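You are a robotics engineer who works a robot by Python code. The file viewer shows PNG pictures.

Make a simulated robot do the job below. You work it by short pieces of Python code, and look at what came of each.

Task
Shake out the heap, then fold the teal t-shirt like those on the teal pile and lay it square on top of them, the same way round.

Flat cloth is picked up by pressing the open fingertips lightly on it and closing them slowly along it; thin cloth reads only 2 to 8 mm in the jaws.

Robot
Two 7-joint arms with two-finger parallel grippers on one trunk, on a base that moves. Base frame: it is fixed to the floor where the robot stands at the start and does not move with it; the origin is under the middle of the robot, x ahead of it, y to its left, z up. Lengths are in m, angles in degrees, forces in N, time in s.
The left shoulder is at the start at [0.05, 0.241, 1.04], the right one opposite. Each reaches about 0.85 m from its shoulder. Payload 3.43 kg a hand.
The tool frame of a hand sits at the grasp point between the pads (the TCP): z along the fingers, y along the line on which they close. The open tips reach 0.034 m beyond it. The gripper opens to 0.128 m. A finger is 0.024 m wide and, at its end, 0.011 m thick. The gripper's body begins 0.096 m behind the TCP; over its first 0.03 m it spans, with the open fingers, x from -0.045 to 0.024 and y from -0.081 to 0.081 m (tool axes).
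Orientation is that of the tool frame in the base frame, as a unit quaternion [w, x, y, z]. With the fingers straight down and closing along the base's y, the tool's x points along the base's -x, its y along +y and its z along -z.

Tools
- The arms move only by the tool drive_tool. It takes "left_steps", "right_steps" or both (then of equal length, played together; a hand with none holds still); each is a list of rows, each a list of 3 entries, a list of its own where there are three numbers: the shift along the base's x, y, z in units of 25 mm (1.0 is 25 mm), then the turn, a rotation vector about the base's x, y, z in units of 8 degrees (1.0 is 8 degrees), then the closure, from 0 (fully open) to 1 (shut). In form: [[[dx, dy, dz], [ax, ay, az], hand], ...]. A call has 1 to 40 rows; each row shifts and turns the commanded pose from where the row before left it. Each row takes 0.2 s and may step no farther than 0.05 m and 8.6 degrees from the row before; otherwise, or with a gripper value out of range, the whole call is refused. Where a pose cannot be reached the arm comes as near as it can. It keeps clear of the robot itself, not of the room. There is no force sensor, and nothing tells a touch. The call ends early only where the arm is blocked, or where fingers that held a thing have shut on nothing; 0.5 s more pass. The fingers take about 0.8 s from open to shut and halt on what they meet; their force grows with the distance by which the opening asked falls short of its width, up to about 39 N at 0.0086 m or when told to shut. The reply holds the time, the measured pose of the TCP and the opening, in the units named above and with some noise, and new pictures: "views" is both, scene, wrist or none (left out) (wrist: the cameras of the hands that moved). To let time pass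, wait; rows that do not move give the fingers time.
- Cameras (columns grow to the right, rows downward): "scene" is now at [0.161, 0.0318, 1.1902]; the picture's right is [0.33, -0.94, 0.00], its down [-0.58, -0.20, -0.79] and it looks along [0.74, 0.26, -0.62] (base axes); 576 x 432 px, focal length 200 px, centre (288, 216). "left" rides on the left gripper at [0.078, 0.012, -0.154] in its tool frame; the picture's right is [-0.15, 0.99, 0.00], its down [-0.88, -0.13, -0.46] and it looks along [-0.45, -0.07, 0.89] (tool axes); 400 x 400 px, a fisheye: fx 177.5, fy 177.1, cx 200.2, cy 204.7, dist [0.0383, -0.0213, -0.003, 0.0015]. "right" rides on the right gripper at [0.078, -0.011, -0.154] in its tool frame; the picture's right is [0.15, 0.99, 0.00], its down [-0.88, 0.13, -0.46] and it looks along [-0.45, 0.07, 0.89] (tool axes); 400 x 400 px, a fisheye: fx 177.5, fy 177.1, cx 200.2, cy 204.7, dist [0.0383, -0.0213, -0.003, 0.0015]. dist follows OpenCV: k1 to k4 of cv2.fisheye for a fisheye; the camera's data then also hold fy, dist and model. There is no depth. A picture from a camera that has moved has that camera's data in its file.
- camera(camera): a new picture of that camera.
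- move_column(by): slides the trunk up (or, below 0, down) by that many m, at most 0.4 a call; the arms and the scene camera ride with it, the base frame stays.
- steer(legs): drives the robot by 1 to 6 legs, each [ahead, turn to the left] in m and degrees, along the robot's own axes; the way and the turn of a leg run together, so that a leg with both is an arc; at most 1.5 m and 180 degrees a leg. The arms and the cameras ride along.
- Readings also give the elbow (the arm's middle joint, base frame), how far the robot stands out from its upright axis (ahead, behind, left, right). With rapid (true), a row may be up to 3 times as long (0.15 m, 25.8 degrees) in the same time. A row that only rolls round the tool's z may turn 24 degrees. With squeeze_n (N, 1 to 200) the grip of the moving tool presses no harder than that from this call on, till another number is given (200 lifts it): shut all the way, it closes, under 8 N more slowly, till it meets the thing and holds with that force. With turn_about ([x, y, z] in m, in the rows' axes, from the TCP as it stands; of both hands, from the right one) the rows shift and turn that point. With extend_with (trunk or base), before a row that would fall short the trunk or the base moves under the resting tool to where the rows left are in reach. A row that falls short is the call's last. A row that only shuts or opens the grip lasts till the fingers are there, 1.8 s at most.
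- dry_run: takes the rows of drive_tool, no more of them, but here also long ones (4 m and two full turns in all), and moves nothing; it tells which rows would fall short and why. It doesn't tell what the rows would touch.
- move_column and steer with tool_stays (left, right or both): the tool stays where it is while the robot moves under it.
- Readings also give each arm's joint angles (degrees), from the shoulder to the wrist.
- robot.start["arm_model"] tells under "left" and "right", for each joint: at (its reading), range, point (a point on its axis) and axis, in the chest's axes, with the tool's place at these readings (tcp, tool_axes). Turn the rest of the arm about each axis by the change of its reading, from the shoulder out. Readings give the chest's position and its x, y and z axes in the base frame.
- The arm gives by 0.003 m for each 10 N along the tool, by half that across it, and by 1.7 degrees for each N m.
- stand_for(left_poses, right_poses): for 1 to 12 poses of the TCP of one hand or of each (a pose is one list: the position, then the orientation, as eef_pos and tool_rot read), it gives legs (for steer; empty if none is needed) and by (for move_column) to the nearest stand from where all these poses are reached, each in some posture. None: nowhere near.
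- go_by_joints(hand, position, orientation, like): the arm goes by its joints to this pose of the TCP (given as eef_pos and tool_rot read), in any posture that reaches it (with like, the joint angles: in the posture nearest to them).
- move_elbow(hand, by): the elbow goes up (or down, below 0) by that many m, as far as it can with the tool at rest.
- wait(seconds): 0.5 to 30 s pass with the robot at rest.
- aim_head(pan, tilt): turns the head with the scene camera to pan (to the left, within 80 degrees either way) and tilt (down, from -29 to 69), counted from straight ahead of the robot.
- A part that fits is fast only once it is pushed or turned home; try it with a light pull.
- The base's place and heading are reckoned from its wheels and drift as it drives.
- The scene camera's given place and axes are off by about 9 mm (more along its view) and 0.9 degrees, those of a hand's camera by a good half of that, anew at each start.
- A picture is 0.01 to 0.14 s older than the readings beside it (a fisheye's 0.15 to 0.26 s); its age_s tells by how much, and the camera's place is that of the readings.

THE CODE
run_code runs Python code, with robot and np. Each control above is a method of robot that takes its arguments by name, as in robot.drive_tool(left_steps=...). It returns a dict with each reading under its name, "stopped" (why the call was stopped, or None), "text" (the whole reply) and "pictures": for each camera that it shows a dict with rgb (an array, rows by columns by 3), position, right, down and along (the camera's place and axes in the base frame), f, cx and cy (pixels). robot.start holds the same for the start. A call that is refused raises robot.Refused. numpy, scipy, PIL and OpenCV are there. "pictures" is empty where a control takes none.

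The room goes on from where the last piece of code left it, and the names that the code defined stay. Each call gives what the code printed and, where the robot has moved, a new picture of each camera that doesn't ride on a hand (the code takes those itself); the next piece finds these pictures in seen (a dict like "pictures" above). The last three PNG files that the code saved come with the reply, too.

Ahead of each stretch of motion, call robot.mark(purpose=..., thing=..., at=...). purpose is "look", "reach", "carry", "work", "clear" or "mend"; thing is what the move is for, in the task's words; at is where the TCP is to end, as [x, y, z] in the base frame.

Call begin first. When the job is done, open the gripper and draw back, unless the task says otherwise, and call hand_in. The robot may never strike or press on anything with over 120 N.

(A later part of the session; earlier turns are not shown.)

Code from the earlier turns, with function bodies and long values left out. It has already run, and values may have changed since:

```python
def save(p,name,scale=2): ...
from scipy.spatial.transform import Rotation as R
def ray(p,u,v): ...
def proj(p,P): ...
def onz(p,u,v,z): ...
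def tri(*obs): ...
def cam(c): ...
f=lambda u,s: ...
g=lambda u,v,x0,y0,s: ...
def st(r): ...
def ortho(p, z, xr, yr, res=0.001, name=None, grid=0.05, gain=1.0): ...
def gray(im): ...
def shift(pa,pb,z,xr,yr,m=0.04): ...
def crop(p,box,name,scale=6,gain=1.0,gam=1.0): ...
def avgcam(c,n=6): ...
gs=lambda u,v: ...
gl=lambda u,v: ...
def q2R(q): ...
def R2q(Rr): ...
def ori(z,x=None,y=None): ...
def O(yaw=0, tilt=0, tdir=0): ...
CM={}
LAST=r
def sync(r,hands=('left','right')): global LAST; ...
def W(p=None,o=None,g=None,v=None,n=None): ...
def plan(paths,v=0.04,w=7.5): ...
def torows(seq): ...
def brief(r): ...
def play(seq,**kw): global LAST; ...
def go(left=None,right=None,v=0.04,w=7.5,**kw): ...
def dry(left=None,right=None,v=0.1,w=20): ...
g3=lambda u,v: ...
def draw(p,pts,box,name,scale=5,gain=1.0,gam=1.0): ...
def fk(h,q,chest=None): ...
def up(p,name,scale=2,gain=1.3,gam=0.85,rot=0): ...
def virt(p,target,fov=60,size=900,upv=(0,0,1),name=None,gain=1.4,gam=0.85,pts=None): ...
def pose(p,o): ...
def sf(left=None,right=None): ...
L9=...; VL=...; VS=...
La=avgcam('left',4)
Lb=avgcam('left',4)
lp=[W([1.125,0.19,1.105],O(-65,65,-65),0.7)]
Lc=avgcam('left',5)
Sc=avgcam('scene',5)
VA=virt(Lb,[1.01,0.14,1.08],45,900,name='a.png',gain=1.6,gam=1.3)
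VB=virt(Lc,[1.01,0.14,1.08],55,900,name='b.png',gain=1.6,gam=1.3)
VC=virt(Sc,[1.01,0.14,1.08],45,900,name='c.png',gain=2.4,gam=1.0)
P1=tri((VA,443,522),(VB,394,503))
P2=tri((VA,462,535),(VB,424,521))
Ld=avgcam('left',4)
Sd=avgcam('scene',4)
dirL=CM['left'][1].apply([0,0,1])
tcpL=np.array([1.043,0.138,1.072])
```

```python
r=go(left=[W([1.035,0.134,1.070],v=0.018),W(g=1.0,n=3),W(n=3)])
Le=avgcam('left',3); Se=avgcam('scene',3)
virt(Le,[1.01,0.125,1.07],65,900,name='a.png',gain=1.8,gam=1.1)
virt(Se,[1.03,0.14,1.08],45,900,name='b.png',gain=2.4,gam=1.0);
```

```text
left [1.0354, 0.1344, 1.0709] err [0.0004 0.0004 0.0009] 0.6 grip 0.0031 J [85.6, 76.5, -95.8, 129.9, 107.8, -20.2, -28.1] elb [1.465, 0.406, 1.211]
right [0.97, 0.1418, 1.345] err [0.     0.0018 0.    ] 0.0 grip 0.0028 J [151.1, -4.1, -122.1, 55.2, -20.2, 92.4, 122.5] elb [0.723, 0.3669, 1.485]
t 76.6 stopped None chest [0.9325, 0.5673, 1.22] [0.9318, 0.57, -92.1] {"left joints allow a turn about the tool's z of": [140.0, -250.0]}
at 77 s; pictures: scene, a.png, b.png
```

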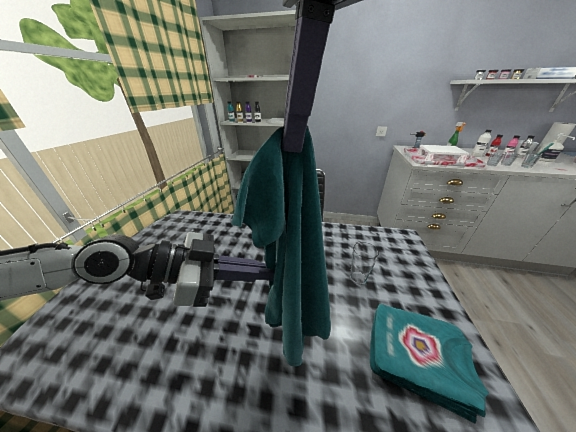

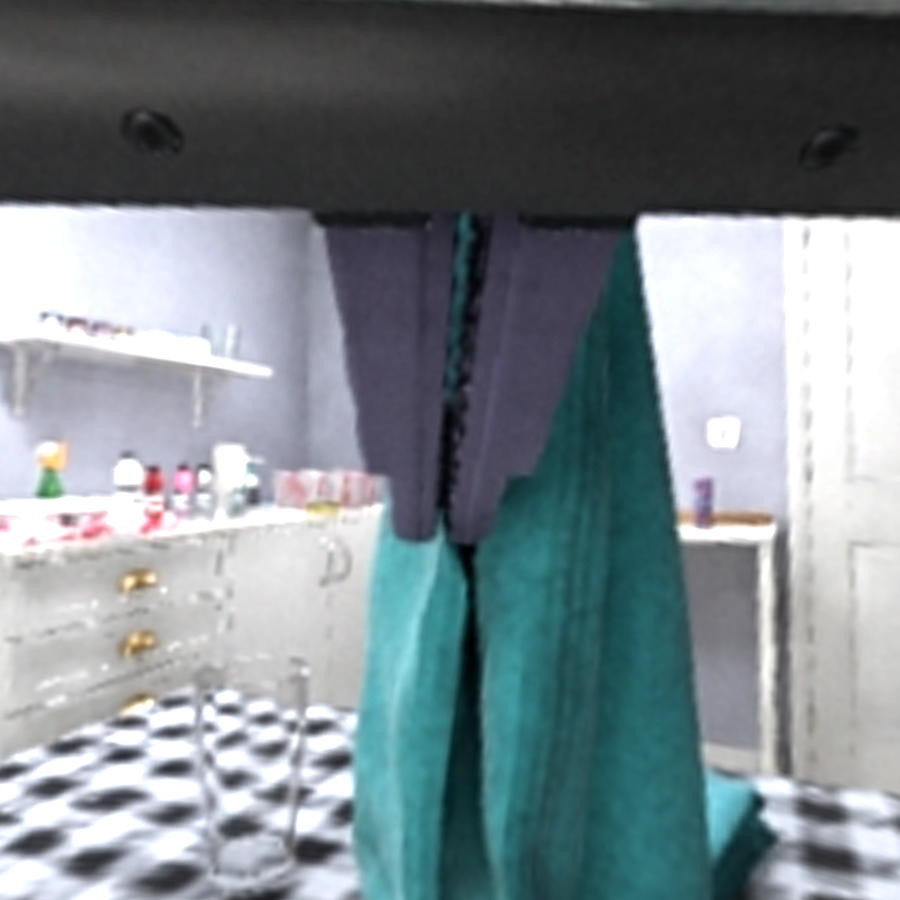

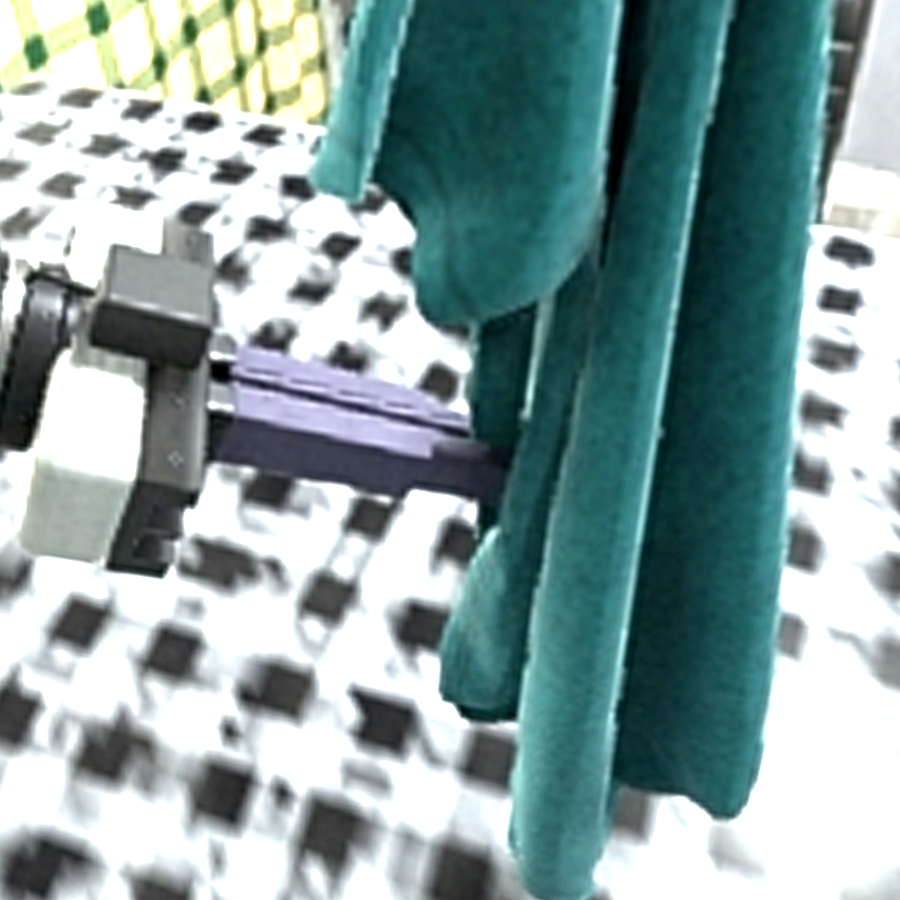

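```python
lp=[W([1.12,0.13,1.17],O(-78,52,-78)),W([1.18,0.12,1.33],O(-90,25,-90))]
rp=[W([0.94,0.135,1.34],O(-175,14,75)),W([0.915,0.12,1.33],O(-90,15,90))]
d=dry(left=lp,right=rp)
if 'every row' in d['text']:
    robot.mark(purpose="work",thing="shake out the teal t-shirt",at=[1.18,0.12,1.33])
    r=go(left=lp,right=rp,w=8.3)
    robot.wait(seconds=1.0)
    Sf=avgcam('scene',3);Lf=cam('left');Rf=cam('right')
    virt(Sf,[1.04,0.12,1.12],85,1000,name='a.png',gain=1.8); up(Lf,'b.png'); up(Rf,'c.png')
```

```text
every row is in reach
left [1.1808, 0.1206, 1.3308] err [0.0008 0.0006 0.0008] 0.3 grip 0.0031 J [123.7, 48.5, -79.2, 71.7, 126.3, -115.0, -45.0] elb [1.384, 0.32, 1.346]
right [0.9138, 0.1208, 1.3295] err [-0.0012  0.0008 -0.0005] 0.3 grip 0.0028 J [130.6, 9.9, -91.0, 58.3, -47.7, 102.6, -33.7] elb [0.648, 0.293, 1.421]
t 81.3 stopped None chest [0.9323, 0.5674, 1.2207] [0.9318, 0.5701, -92.1] {"left joints allow a turn about the tool's z of": [120.0, -230.0], "right joints allow a turn about the tool's z of": [230.0, -140.0]}
at 83 s; pictures: scene, a.png, b.png, c.png
```

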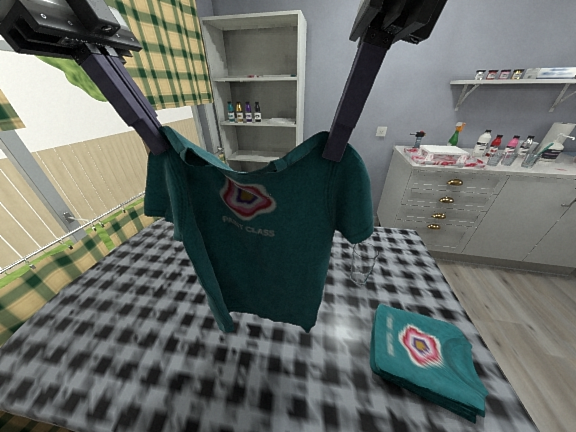

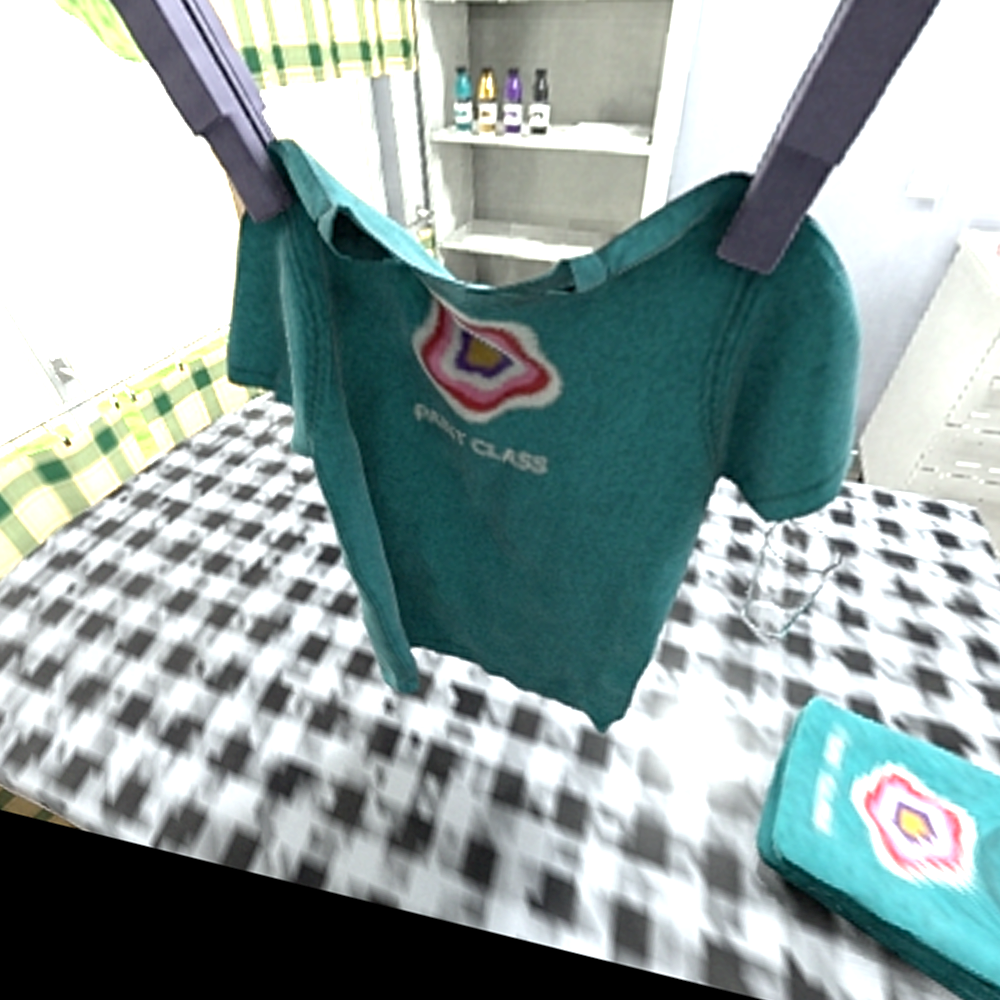

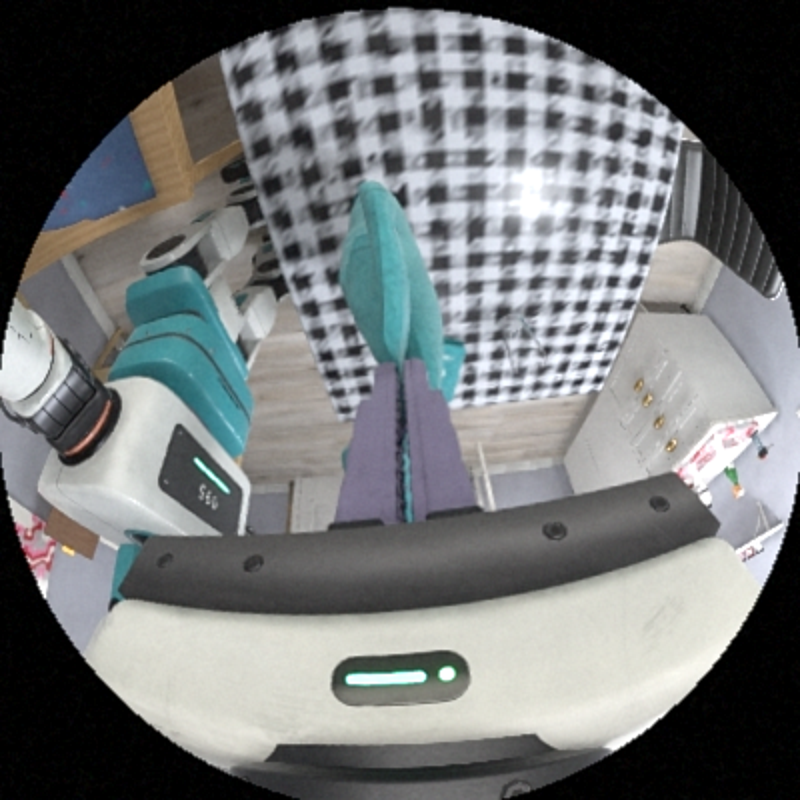

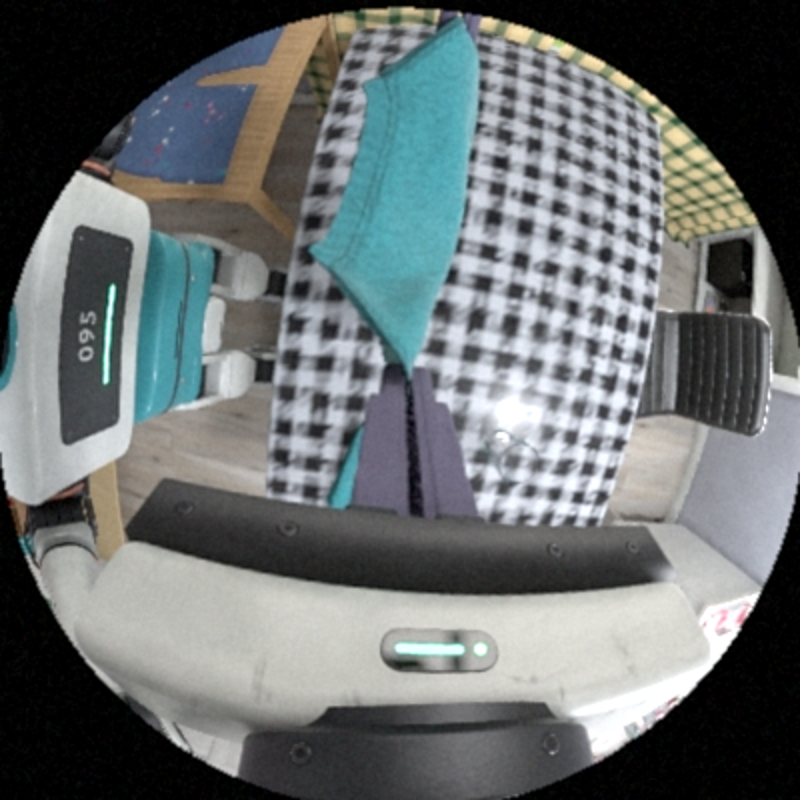

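```python
lp=[W([1.20,0.15,1.285],O(-90,30,-90))]; rp=[W([0.905,0.15,1.285],O(-90,20,90))]
def tips(h): return CM[h][0]+CM[h][1].apply([0,0,0.034])
d=dry(left=lp+[W([1.20,0.09,1.365])],right=rp+[W([0.905,0.09,1.365])])
if 'every row' in d['text']:
    robot.mark(purpose="work",thing="shake out the teal t-shirt",at=[1.20,0.15,1.285])
    r=go(left=lp,right=rp,v=0.02)
    print(np.linalg.norm(tips('left')-tips('right')))
    Sf=avgcam('scene',2);virt(Sf,[1.04,0.14,1.10],90,900,name='a.png',gain=1.8)
    up(cam('right'),'b.png')
```

```text
every row is in reach
left [1.2008, 0.1506, 1.2847] err [ 0.0008  0.0006 -0.0003] 0.5 grip 0.0031 J [118.2, 61.9, -77.0, 87.0, 129.5, -108.3, -44.1] elb [1.431, 0.357, 1.301]
right [0.9052, 0.1515, 1.285] err [0.0002 0.0015 0.    ] 0.1 grip 0.0028 J [128.5, 22.1, -91.1, 80.9, -46.5, 90.1, -26.6] elb [0.583, 0.299, 1.403]
t 84.5 stopped None chest [0.9326, 0.5673, 1.2201] [0.9318, 0.57, -92.1] {"left joints allow a turn about the tool's z of": [130.0, -240.0], "right joints allow a turn about the tool's z of": [230.0, -150.0]}
0.2663830906256848
at 85 s; pictures: scene, a.png, b.png
```

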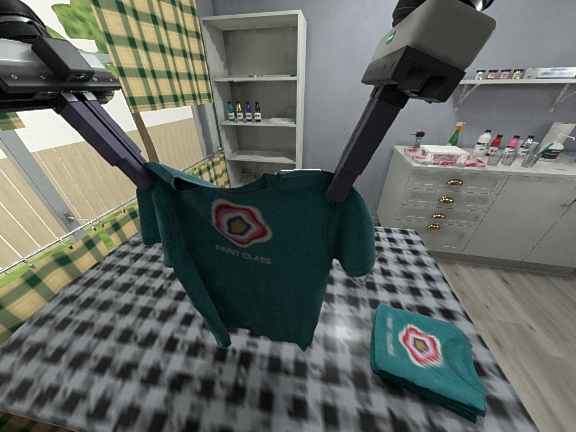

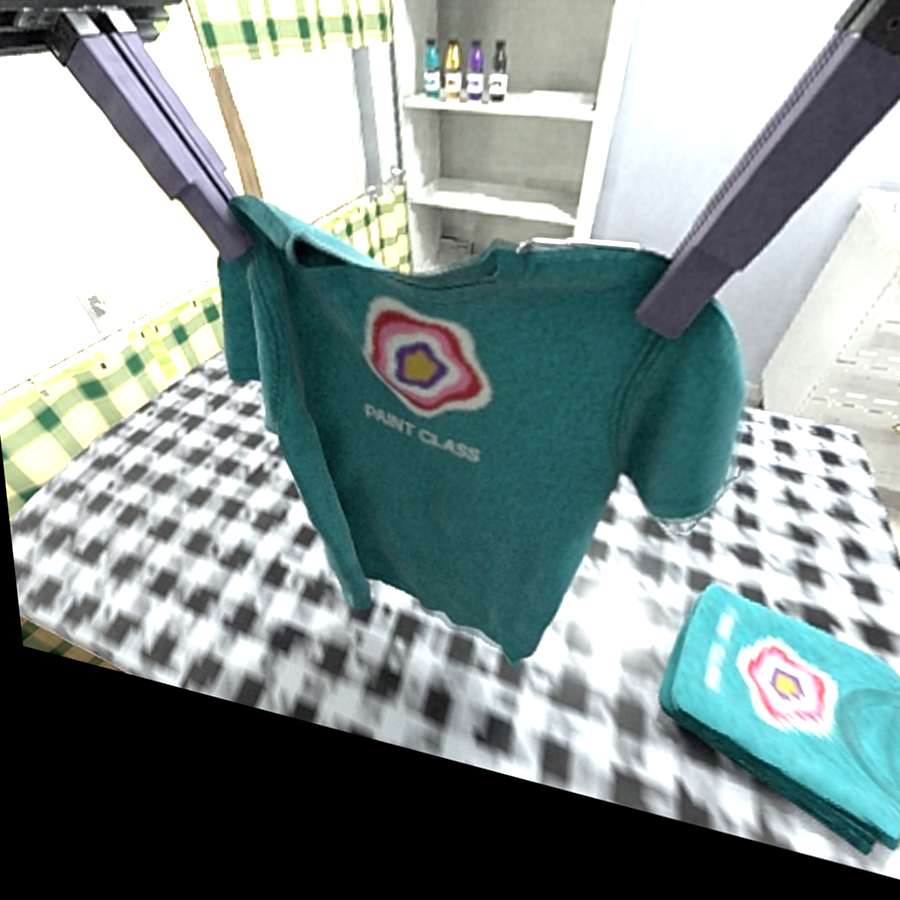

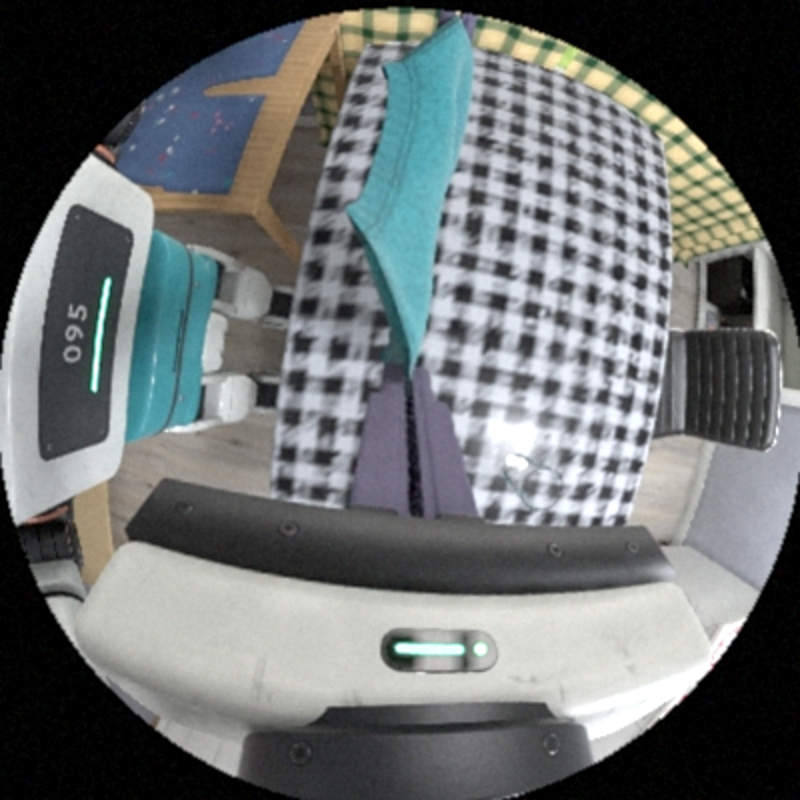

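```python
def shake(n=3,d=(0,-0.07,0.08),widen=0.003):
    seq={}
    for h,sg in(('left',1),('right',-1)):
        p,o=CM[h]; p=p+np.array([sg*widen,0,0]); s=[]
        for i in range(n): s+= [(p+np.array(d),o,1.),(p+np.array(d),o,1.),(p,o,1.),(p,o,1.)]
        seq[h]=s
    return play(seq,rapid=True)
r=shake()
robot.wait(seconds=1.5)
Sf=avgcam('scene',2);virt(Sf,[1.04,0.14,1.10],90,900,name='a.png',gain=1.8)
up(cam('right'),'b.png');up(cam('left'),'c.png')
```

```text
left [1.2039, 0.1506, 1.2853] err [0.0009 0.0006 0.0003] 0.5 grip 0.0031 J [135.7, 62.0, -101.4, 86.3, 136.8, -102.9, -50.8] elb [1.432, 0.382, 1.333]
right [0.9011, 0.1514, 1.2851] err [-0.0009  0.0014  0.0001] 0.2 grip 0.0028 J [128.5, 22.7, -91.1, 81.1, -46.4, 90.4, -26.8] elb [0.58, 0.3, 1.402]
t 94.0 stopped None chest [0.9325, 0.5671, 1.2198] [0.9318, 0.57, -92.1] {"left joints allow a turn about the tool's z of": [130.0, -240.0], "right joints allow a turn about the tool's z of": [230.0, -150.0]}
at 97 s; pictures: scene, a.png, b.png, c.png
```

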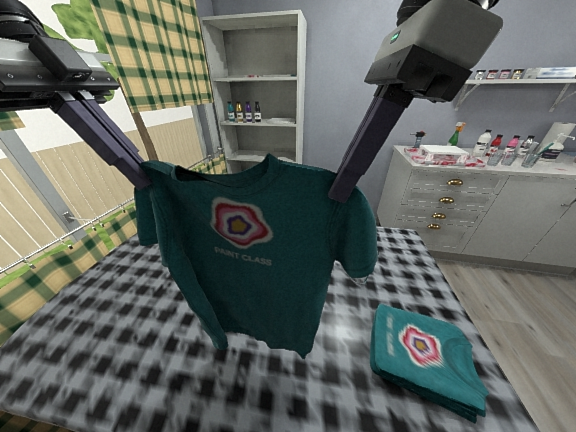

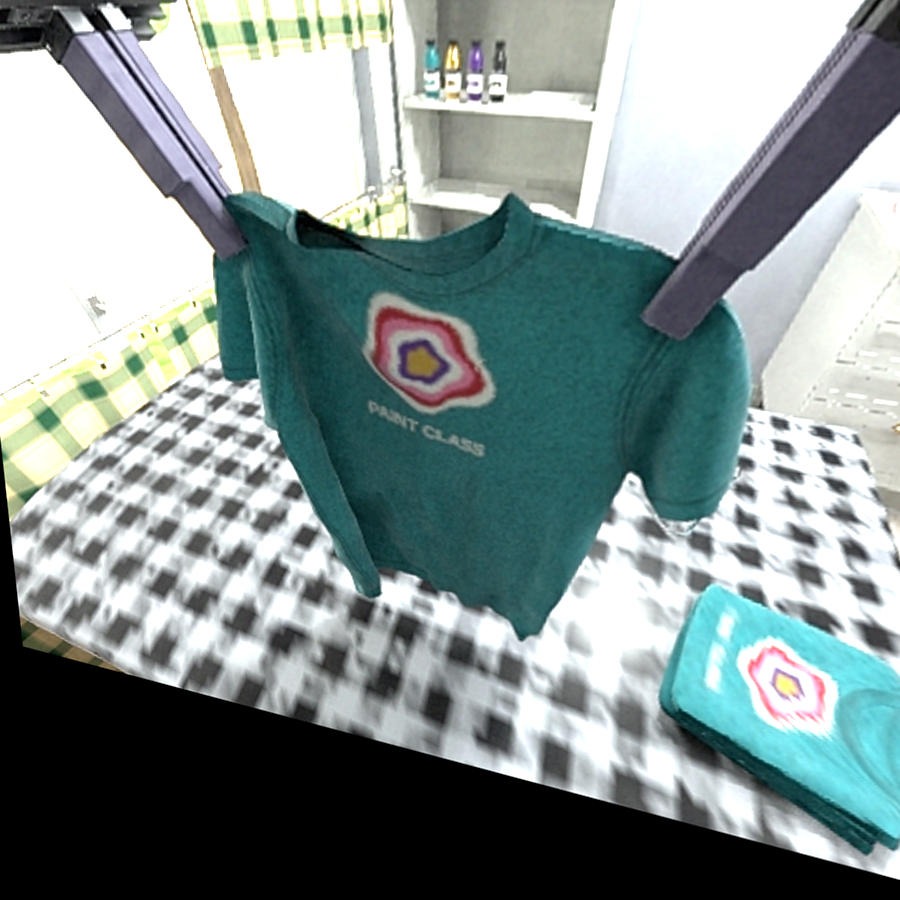

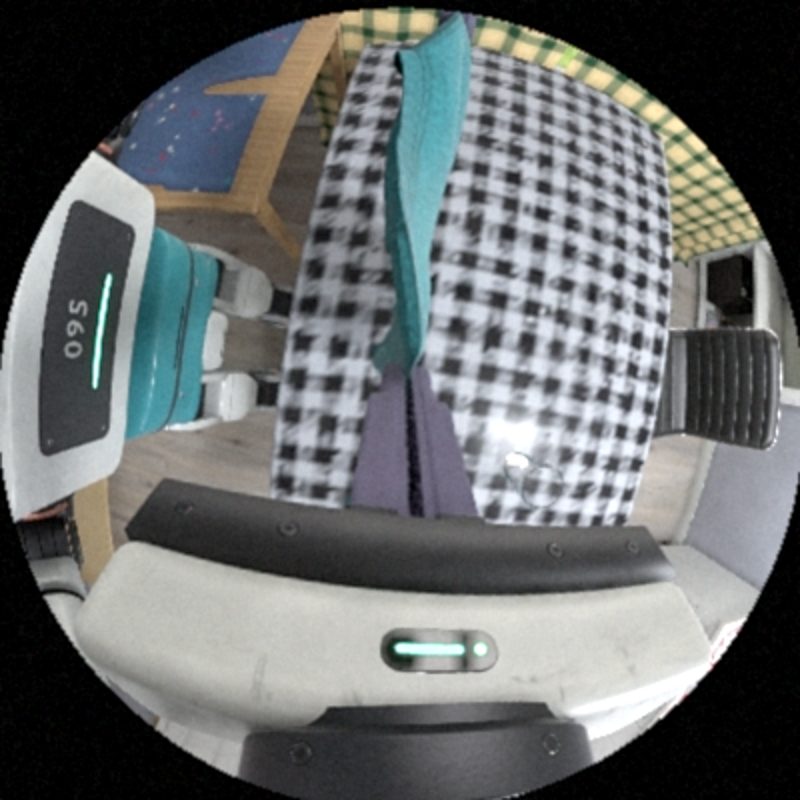

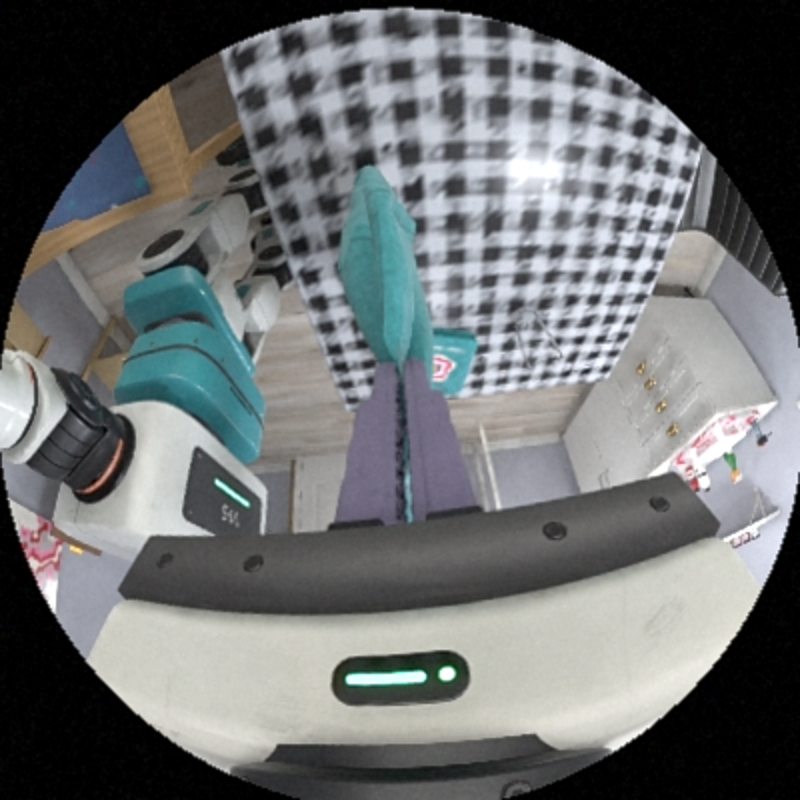

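```python
Sf=avgcam('scene',1)
for (u,v) in [(303,358),(262,338),(222,349)]:
    o,d=ray(Sf,u,v); print([(o+d*(y-o[1])/d[1]).round(3) for y in (0.12,0.15,0.18)])
print(tips('left'),tips('right'))
def RP():
    x,y,h=LAST['robot x, y, heading']; return np.array([x,y,0]),h
def rf(f_,l,z):
    c,h=RP(); a=np.radians(h); return c+np.array([f_*np.cos(a)-l*np.sin(a),f_*np.sin(a)+l*np.cos(a),z])
def torf(P):
    c,h=RP(); a=np.radians(h); d=np.array(P)-c; return np.array([d[0]*np.cos(a)+d[1]*np.sin(a),-d[0]*np.sin(a)+d[1]*np.cos(a),d[2]])
def Or(yaw=0,tilt=0,tdir=0): return R.from_euler('z',RP()[1]+90,degrees=True)*O(yaw,tilt,tdir)
def WT(tip,o,g=None,v=None,n=None): return W(np.array(tip)-o.apply([0,0,0.034]),o,g,v,n)
print(torf(tips('left')),torf(tips('right')))
def pair(fc,lc,z,ang,oL,oR,w=0.272,v=None):
    a=np.radians(ang); d=np.array([-np.sin(a),np.cos(a)])*w/2
    return WT(rf(fc+d[0],lc+d[1],z),oL,v=v),WT(rf(fc-d[0],lc-d[1],z),oR,v=v)
def laypath(dz=0):
    ks=[pair(0.46,0.03,1.24+dz,-30,Or(-120,15,-20),Or(-120,18,60)),
        pair(0.50,-0.08,1.22+dz,-60,Or(-150,28,-20),Or(-150,16,30)),
        pair(0.52,-0.18,1.20+dz,-90,Or(-180,42,-28),Or(-180,15,0)),
        pair(0.52,-0.10,1.08+dz,-90,Or(-180,32,-25),Or(-180,15,0)),
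        pair(0.52,0.06,0.92+dz,-90,Or(-180,22,-15),Or(-180,15,20)),
        pair(0.52,0.225,0.775+dz,-90,Or(-180,18,-10),Or(-180,16,45))]
    return [k[0] for k in ks],[k[1] for k in ks]
lp,rp=laypath()
dry(left=lp,right=rp);
```

```text
[array([0.936, 0.12 , 0.688]), array([0.937, 0.15 , 0.763]), array([0.938, 0.18 , 0.837])]
[array([1.058, 0.12 , 0.773]), array([1.045, 0.15 , 0.838]), array([1.033, 0.18 , 0.904])]
[array([1.199, 0.12 , 0.662]), array([1.171, 0.15 , 0.739]), array([1.144, 0.18 , 0.817])]
[1.186      0.15       1.25555514] [0.91362868 0.15       1.25305045]
[0.41040309 0.26941964 1.25555514] [ 0.42038379 -0.00276875  1.25305045]
right hand would fall short: row 15 (row 15: the arm would meet the robot's body; short by 0.024 m and 1.0 degrees; no clear posture reaches the last pose from here; it does with the tool turned by [-1.0, -15.0, 3.0] degrees about the base axes; with extend_with the robot looks for a place from which the rows are in reach)
at 98 s; pictures: scene
```

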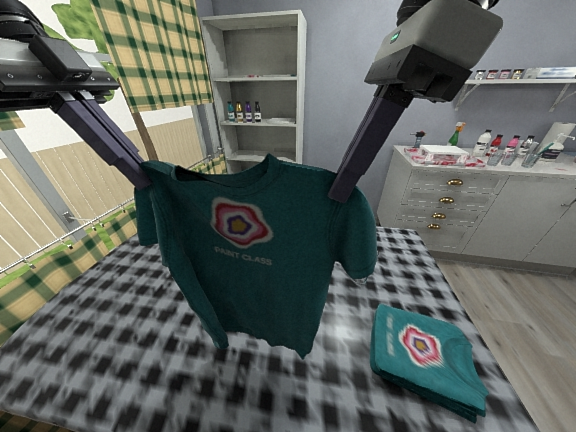

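```python
def laypath(dz=0,le=0.21,tR=16,dR=45,fc=0.52,tL=42):
    ks=[pair(0.46,0.03,1.24+dz,-30,Or(-120,15,-20),Or(-120,18,60)),
        pair(0.50,-0.08,1.22+dz,-60,Or(-150,tL*0.7,-20),Or(-150,16,30)),
        pair(fc,-0.19,1.20+dz,-90,Or(-180,tL,-28),Or(-180,15,0)),
        pair(fc,-0.11,1.08+dz,-90,Or(-180,32,-25),Or(-180,15,0)),
        pair(fc,0.05,0.92+dz,-90,Or(-180,22,-15),Or(-180,15,20)),
        pair(fc,le,0.775+dz,-90,Or(-180,18,-10),Or(-180,tR,dR))]
    return [k[0] for k in ks],[k[1] for k in ks]
for kw in [dict(),dict(tR=25,dR=60),dict(tR=30,dR=60),dict(dz=0.08,tL=48),dict(dz=0.08,tL=48,tR=22,dR=70),dict(fc=0.54,tL=48,tR=22,dR=70)]:
    lp,rp=laypath(**kw); print(kw); dry(left=lp,right=rp)
```

```text
{}
left hand would fall short: row 7 (row 7: the arm would meet the robot's body; short by 0.011 m and 2.0 degrees; another posture of the arm reaches the last pose; with extend_with the robot looks for a place from which the rows are in reach)
{'tR': 25, 'dR': 60}
left hand would fall short: row 7 (row 7: the arm would meet the robot's body; short by 0.011 m and 2.0 degrees; another posture of the arm reaches the last pose; with extend_with the robot looks for a place from which the rows are in reach)
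{'tR': 30, 'dR': 60}
left hand would fall short: row 7 (row 7: the arm would meet the robot's body; short by 0.011 m and 2.0 degrees; another posture of the arm reaches the last pose; with extend_with the robot looks for a place from which the rows are in reach)
{'dz': 0.08, 'tL': 48}
left hand would fall short: row 7 (row 7: the arm would meet the robot's body; short by 0.018 m and 3.0 degrees; another posture of the arm reaches the last pose; with extend_with the robot looks for a place from which the rows are in reach)
{'dz': 0.08, 'tL': 48, 'tR': 22, 'dR': 70}
left hand would fall short: row 7 (row 7: the arm would meet the robot's body; short by 0.018 m and 3.0 degrees; another posture of the arm reaches the last pose; with extend_with the robot looks for a place from which the rows are in reach)
{'fc': 0.54, 'tL': 48, 'tR': 22, 'dR': 70}
every row is in reach
at 98 s; pictures: scene
```

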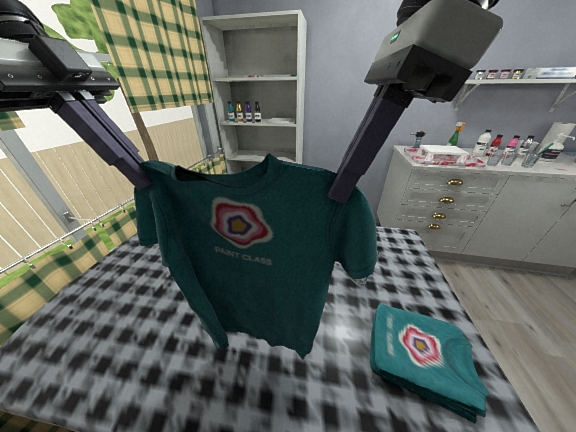

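```python
robot.mark(purpose="carry",thing="teal t-shirt, to lay it flat print down",at=[0.90,-0.12,1.25])
r=robot.steer(legs=[[0,15]]); sync(r); brief(r)
lp,rp=laypath(fc=0.54,tL=48,tR=22,dR=70)
k=pair(0.54,-0.19,1.225,-90,Or(-180,48,-28),Or(-180,15,0))
lp=lp[:2]+[k[0]]; rp=rp[:2]+[k[1]]
d=dry(left=lp,right=rp)
if 'every row' in d['text']:
    r=go(left=lp,right=rp,v=0.035,w=7)
    robot.wait(seconds=1.0)
    Sf=avgcam('scene',2);virt(Sf,rf(0.54,-0.19,1.02),70,900,name='a.png',gain=1.8)
    up(cam('right'),'b.png');up(cam('left'),'c.png')
```

```text
left [1.3049, 0.2375, 1.2851] err [0. 0. 0.] 0.0 grip 0.0031 J [135.6, 62.0, -101.3, 86.2, 136.8, -102.9, -50.9] elb [1.463, 0.521, 1.333]
right [1.0133, 0.1582, 1.2851] err [0. 0. 0.] 0.0 grip 0.0028 J [128.5, 22.6, -91.0, 81.0, -46.5, 90.4, -26.9] elb [0.664, 0.216, 1.402]
t 99.8 stopped None chest [0.9328, 0.5675, 1.2198] [0.9344, 0.5619, -76.7] {}
left hand would fall short: row 7 (row 7: the arm would meet the robot's body; short by 0.01 m and 2.0 degrees; no clear posture reaches the last pose from here; it does with the base 0.2 m ahead and 0.0 to the left; it does with the tool turned by [-9.0, 21.0, -20.0] degrees about the base axes; with extend_with the robot looks for a place from which the rows are in reach)
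at 100 s; pictures: scene
```

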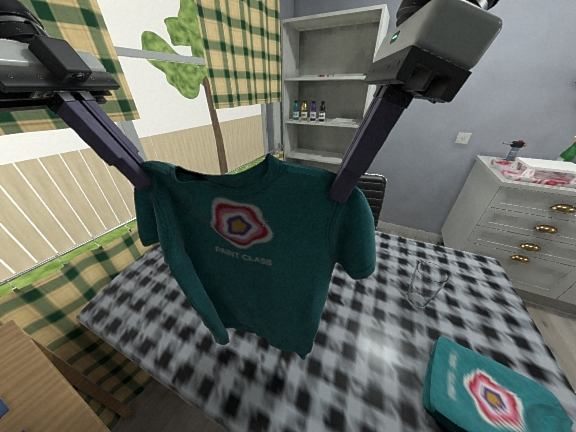

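```python
def startpath(tL,dL,l0=-0.20,z=1.215,fc=0.535):
    ks=[pair(0.46,0.03,1.24,-30,Or(-120,15,-30),Or(-120,18,60)),
        pair(0.50,-0.08,1.23,-60,Or(-150,tL*0.7,dL),Or(-150,16,30)),
        pair(fc,l0,z,-90,Or(-180,tL,dL),Or(-180,15,0))]
    return [k[0] for k in ks],[k[1] for k in ks]
def downpath(tR=22,dR=70,le=0.21,fc=0.535,dL=-40):
    ks=[pair(fc,-0.12,1.13,-90,Or(-180,40,dL),Or(-180,15,10)),
        pair(fc,0.05,0.97,-90,Or(-180,27,dL*0.7),Or(-180,15,30)),
        pair(fc,le-0.01,0.81,-90,Or(-180,20,-15),Or(-180,tR,dR)),
        pair(fc,le,0.775,-90,Or(-180,20,-15),Or(-180,tR,dR))]
    return [k[0] for k in ks],[k[1] for k in ks]
for tL,dL in [(48,-40),(52,-40),(48,-50),(55,-45)]:
    a=startpath(tL,dL); b=downpath(); print(tL,dL); dry(left=a[0]+b[0],right=a[1]+b[1])
```

```text
48 -40
every row is in reach
52 -40
every row is in reach
48 -50
every row is in reach
55 -45
every row is in reach
at 104 s; pictures: scene
```

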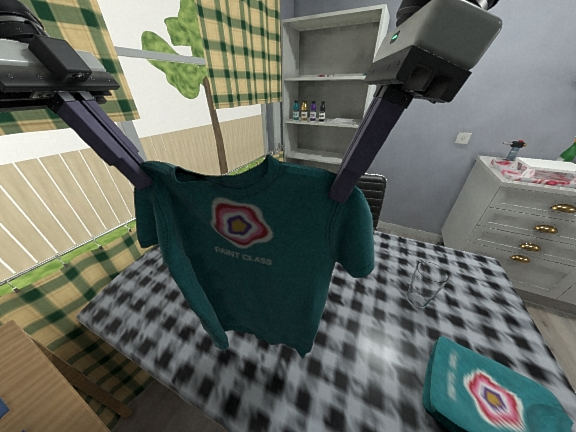

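```python
a=startpath(48,-42)
robot.mark(purpose="carry",thing="teal t-shirt, to lay it flat print down",at=[float(x) for x in a[0][-1]['p']])
r=go(left=a[0],right=a[1],v=0.035,w=7)
robot.wait(seconds=1.0)
Sf=avgcam('scene',2);virt(Sf,rf(0.54,-0.19,1.02),70,900,name='a.png',gain=1.8)
Rf=cam('right');Lf=cam('left');up(Rf,'b.png');up(Lf,'c.png')
```

```text
left [0.9063, -0.1147, 1.2375] err [ 0.      0.0003 -0.0003] 0.1 grip 0.0031 J [111.5, -13.7, -93.9, 35.3, 101.9, -54.3, -127.9] elb [1.152, 0.284, 1.327]
right [0.8295, 0.1361, 1.2481] err [-0.     -0.0001  0.0003] 0.2 grip 0.0028 J [151.1, 44.5, -113.8, 109.4, -57.0, 89.9, 58.1] elb [0.538, 0.299, 1.421]
t 108.1 stopped None chest [0.9326, 0.5673, 1.2199] [0.9344, 0.5619, -76.7] {"left joints allow a turn about the tool's z of": [40.0, -300.0], "right joints allow a turn about the tool's z of": [120.0, -240.0]}
at 110 s; pictures: scene, a.png, b.png, c.png
```

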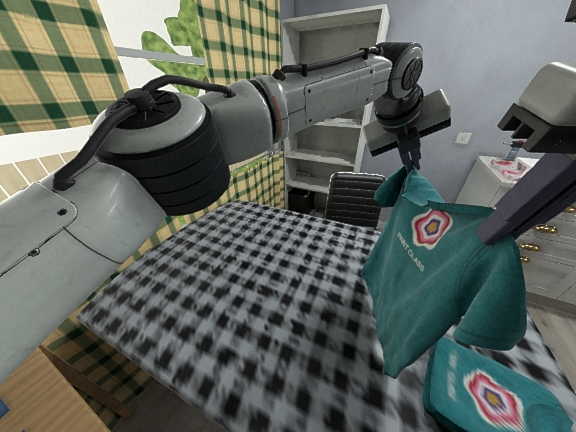

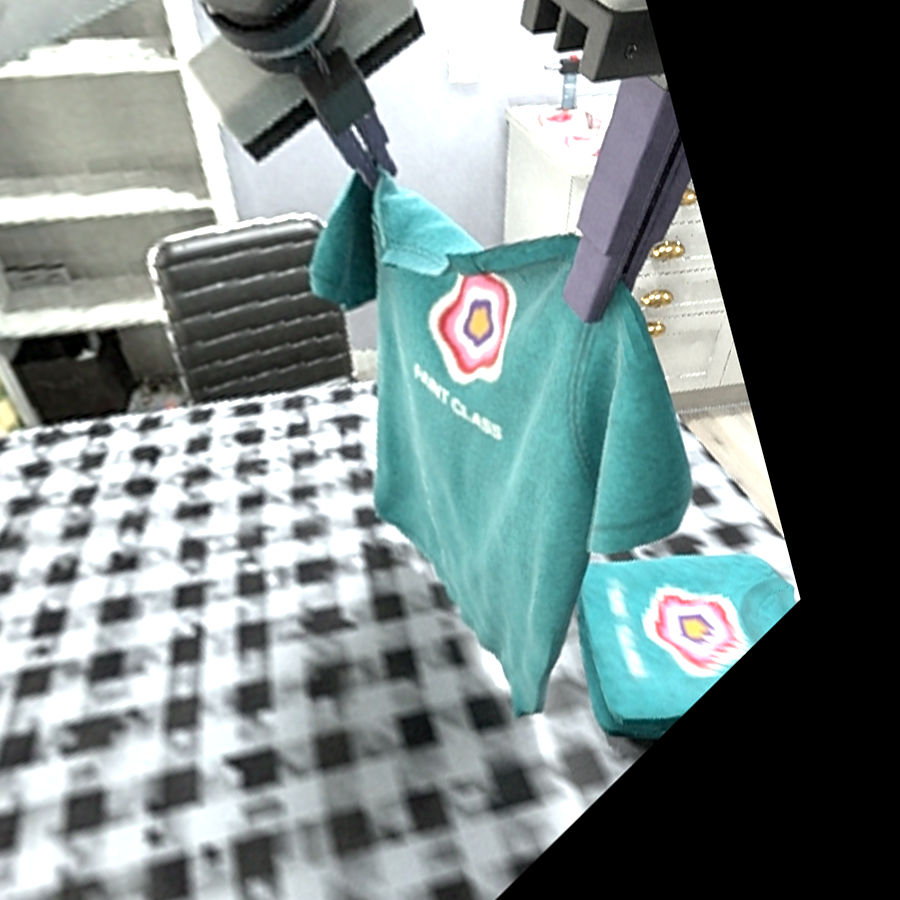

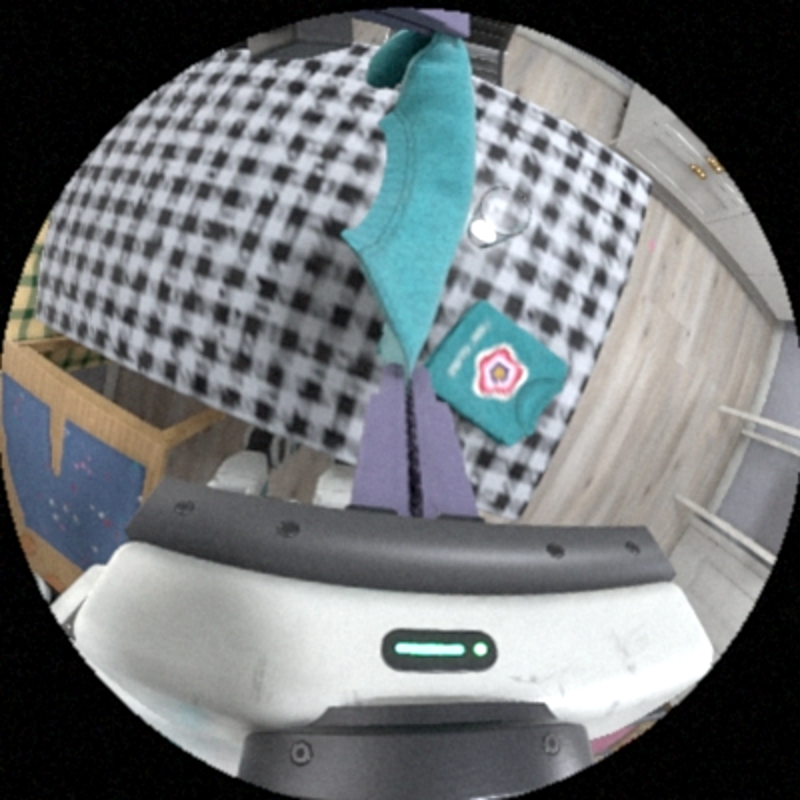

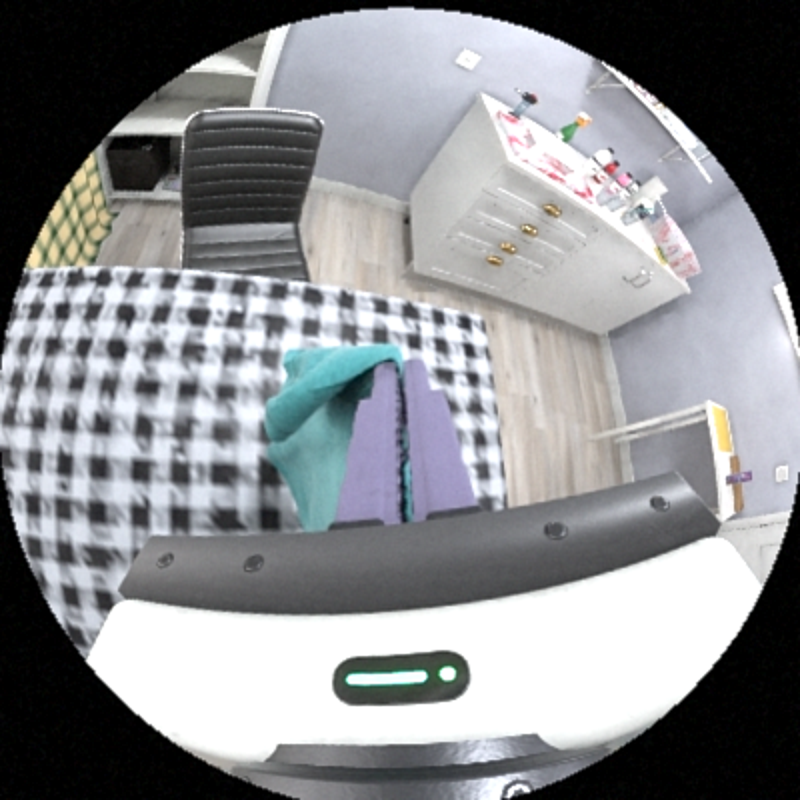

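```python
fc=0.535
ks=[pair(fc,-0.175,1.175,-90,Or(-180,45,-40),Or(-180,15,5)),
    pair(fc,-0.10,1.11,-90,Or(-180,36,-30),Or(-180,15,10)),
    pair(fc,0.06,0.965,-90,Or(-180,22,0),Or(-180,15,30))]
ke=[pair(fc,0.20,0.815,-90,Or(-180,22,0),Or(-180,22,70)),pair(fc,0.21,0.775,-90,Or(-180,22,0),Or(-180,22,70))]
d=dry(left=[k[0] for k in ks+ke],right=[k[1] for k in ks+ke])
if 'every row' in d['text']:
    robot.mark(purpose="work",thing="lay the teal t-shirt flat, print down",at=[float(x) for x in ke[-1][0]['p']])
    r=go(left=[k[0] for k in ks],right=[k[1] for k in ks],v=0.035)
    Sf=avgcam('scene',2);virt(Sf,rf(0.54,0,0.85),75,900,name='a.png',gain=1.6)
    Rf=cam('right');Lf=cam('left');up(Rf,'b.png');up(Lf,'c.png')
```

```text
every row is in reach
left [1.1437, -0.0646, 0.9965] err [-0.0005  0.0003 -0.    ] 0.1 grip 0.0031 J [100.6, 6.6, -113.1, 56.8, 93.7, -63.6, -128.3] elb [1.266, 0.28, 1.27]
right [1.0792, 0.1943, 0.9973] err [ 0.0007  0.0005 -0.0005] 0.1 grip 0.0028 J [122.8, 1.1, -119.6, 106.5, -78.1, 50.1, 97.9] elb [0.781, 0.207, 1.38]
t 114.0 stopped None chest [0.9324, 0.5674, 1.2205] [0.9343, 0.5619, -76.7] {"left joints allow a turn about the tool's z of": [40.0, -300.0], "right joints allow a turn about the tool's z of": [90.0, -270.0]}
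at 115 s; pictures: scene, a.png, b.png, c.png
```

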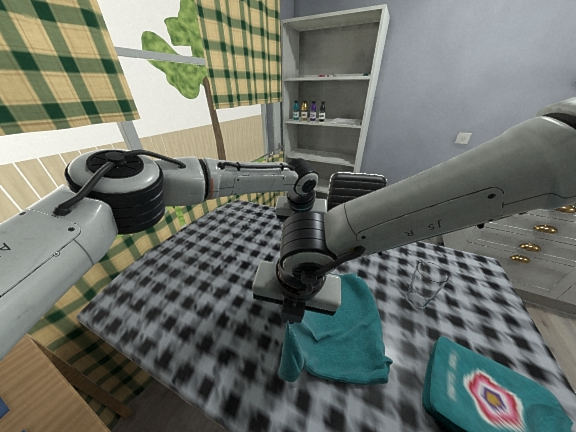

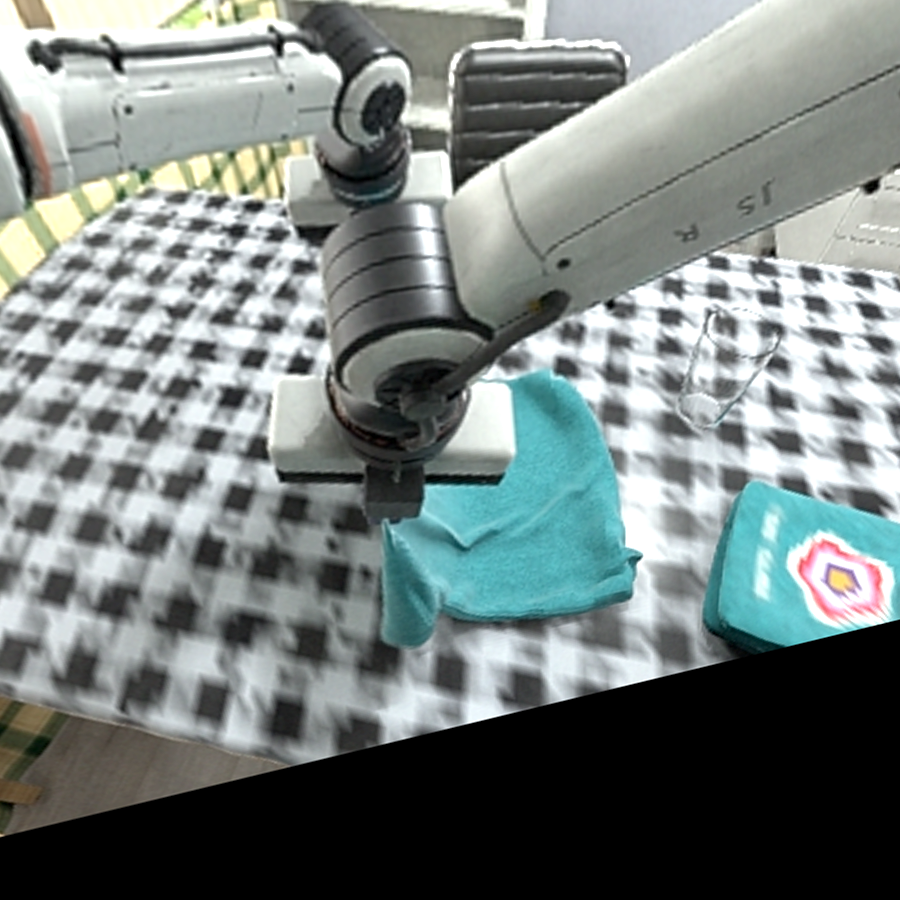

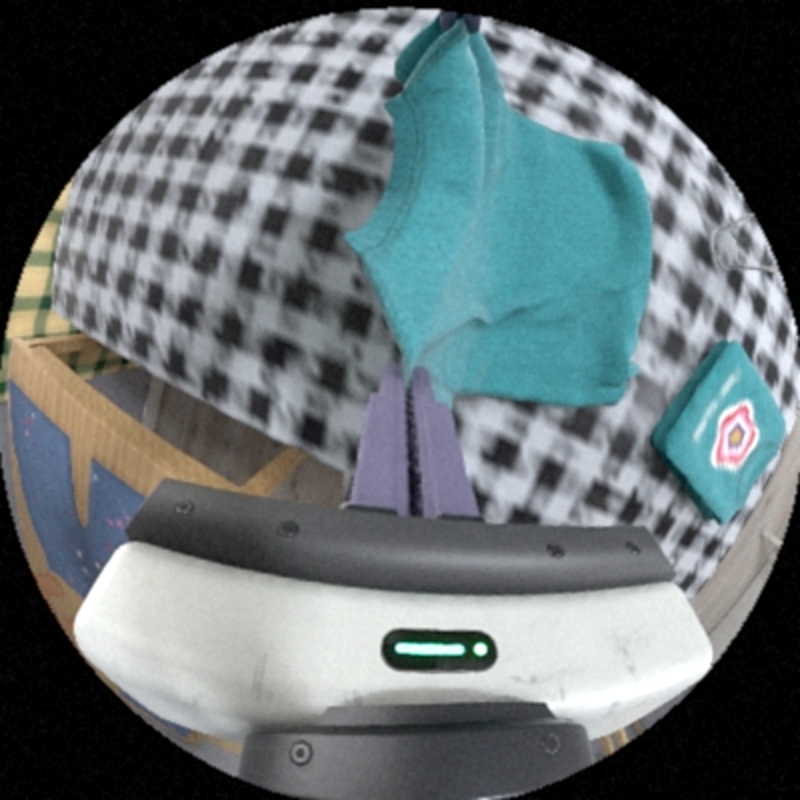

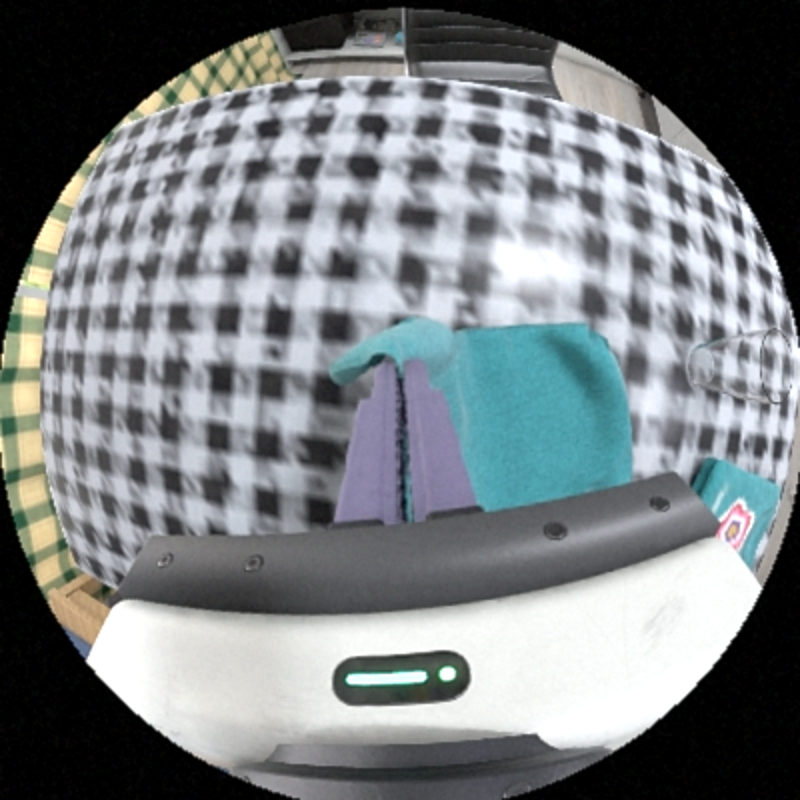

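```python
ks=[pair(fc,0.105,0.92,-90,Or(-208,22,58),Or(-180,16,40))]
ke=[pair(fc,0.20,0.815,-90,Or(-195,20,30),Or(-180,22,70)),pair(fc,0.21,0.775,-90,Or(-185,18,10),Or(-180,22,70))]
d=dry(left=[k[0] for k in ks+ke],right=[k[1] for k in ks+ke])
if 'every row' in d['text']:
    r=go(left=[k[0] for k in ks],right=[k[1] for k in ks],v=0.035)
    Rf=cam('right');Lf=cam('left');up(Rf,'b.png');up(Lf,'c.png')
```

```text
left hand would fall short: row 2 (row 2: joint 7 at its end (1 is at the shoulder); short by 0.005 m and 3.0 degrees; another posture of the arm reaches the last pose; with extend_with the robot looks for a place from which the rows are in reach)
at 116 s; pictures: scene
```

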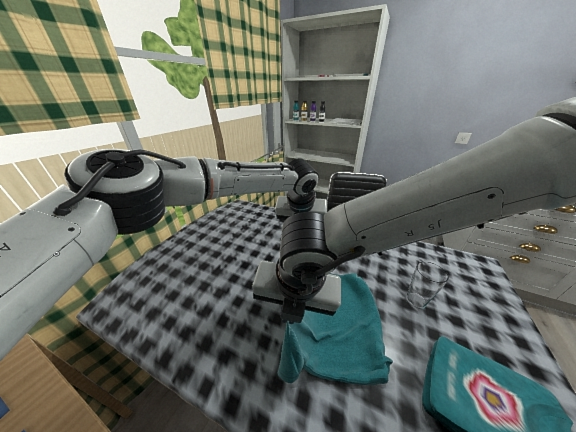

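```python
ks=[pair(fc,0.105,0.92,-90,Or(-200,22,58),Or(-180,16,40))]
ke=[pair(fc,0.20,0.815,-90,Or(-188,20,30),Or(-180,22,70)),pair(fc,0.21,0.775,-90,Or(-182,18,10),Or(-180,22,70))]
d=dry(left=[k[0] for k in ks+ke],right=[k[1] for k in ks+ke])
if 'every row' in d['text']:
    r=go(left=[k[0] for k in ks],right=[k[1] for k in ks],v=0.035)
    Rf=cam('right');Lf=cam('left');up(Rf,'b.png');up(Lf,'c.png')
```

```text
left hand would fall short: row 2 (row 2: the arm is stretched; short by 0.005 m and 3.0 degrees; another posture of the arm reaches the last pose; with extend_with the robot looks for a place from which the rows are in reach)
at 116 s; pictures: scene
```

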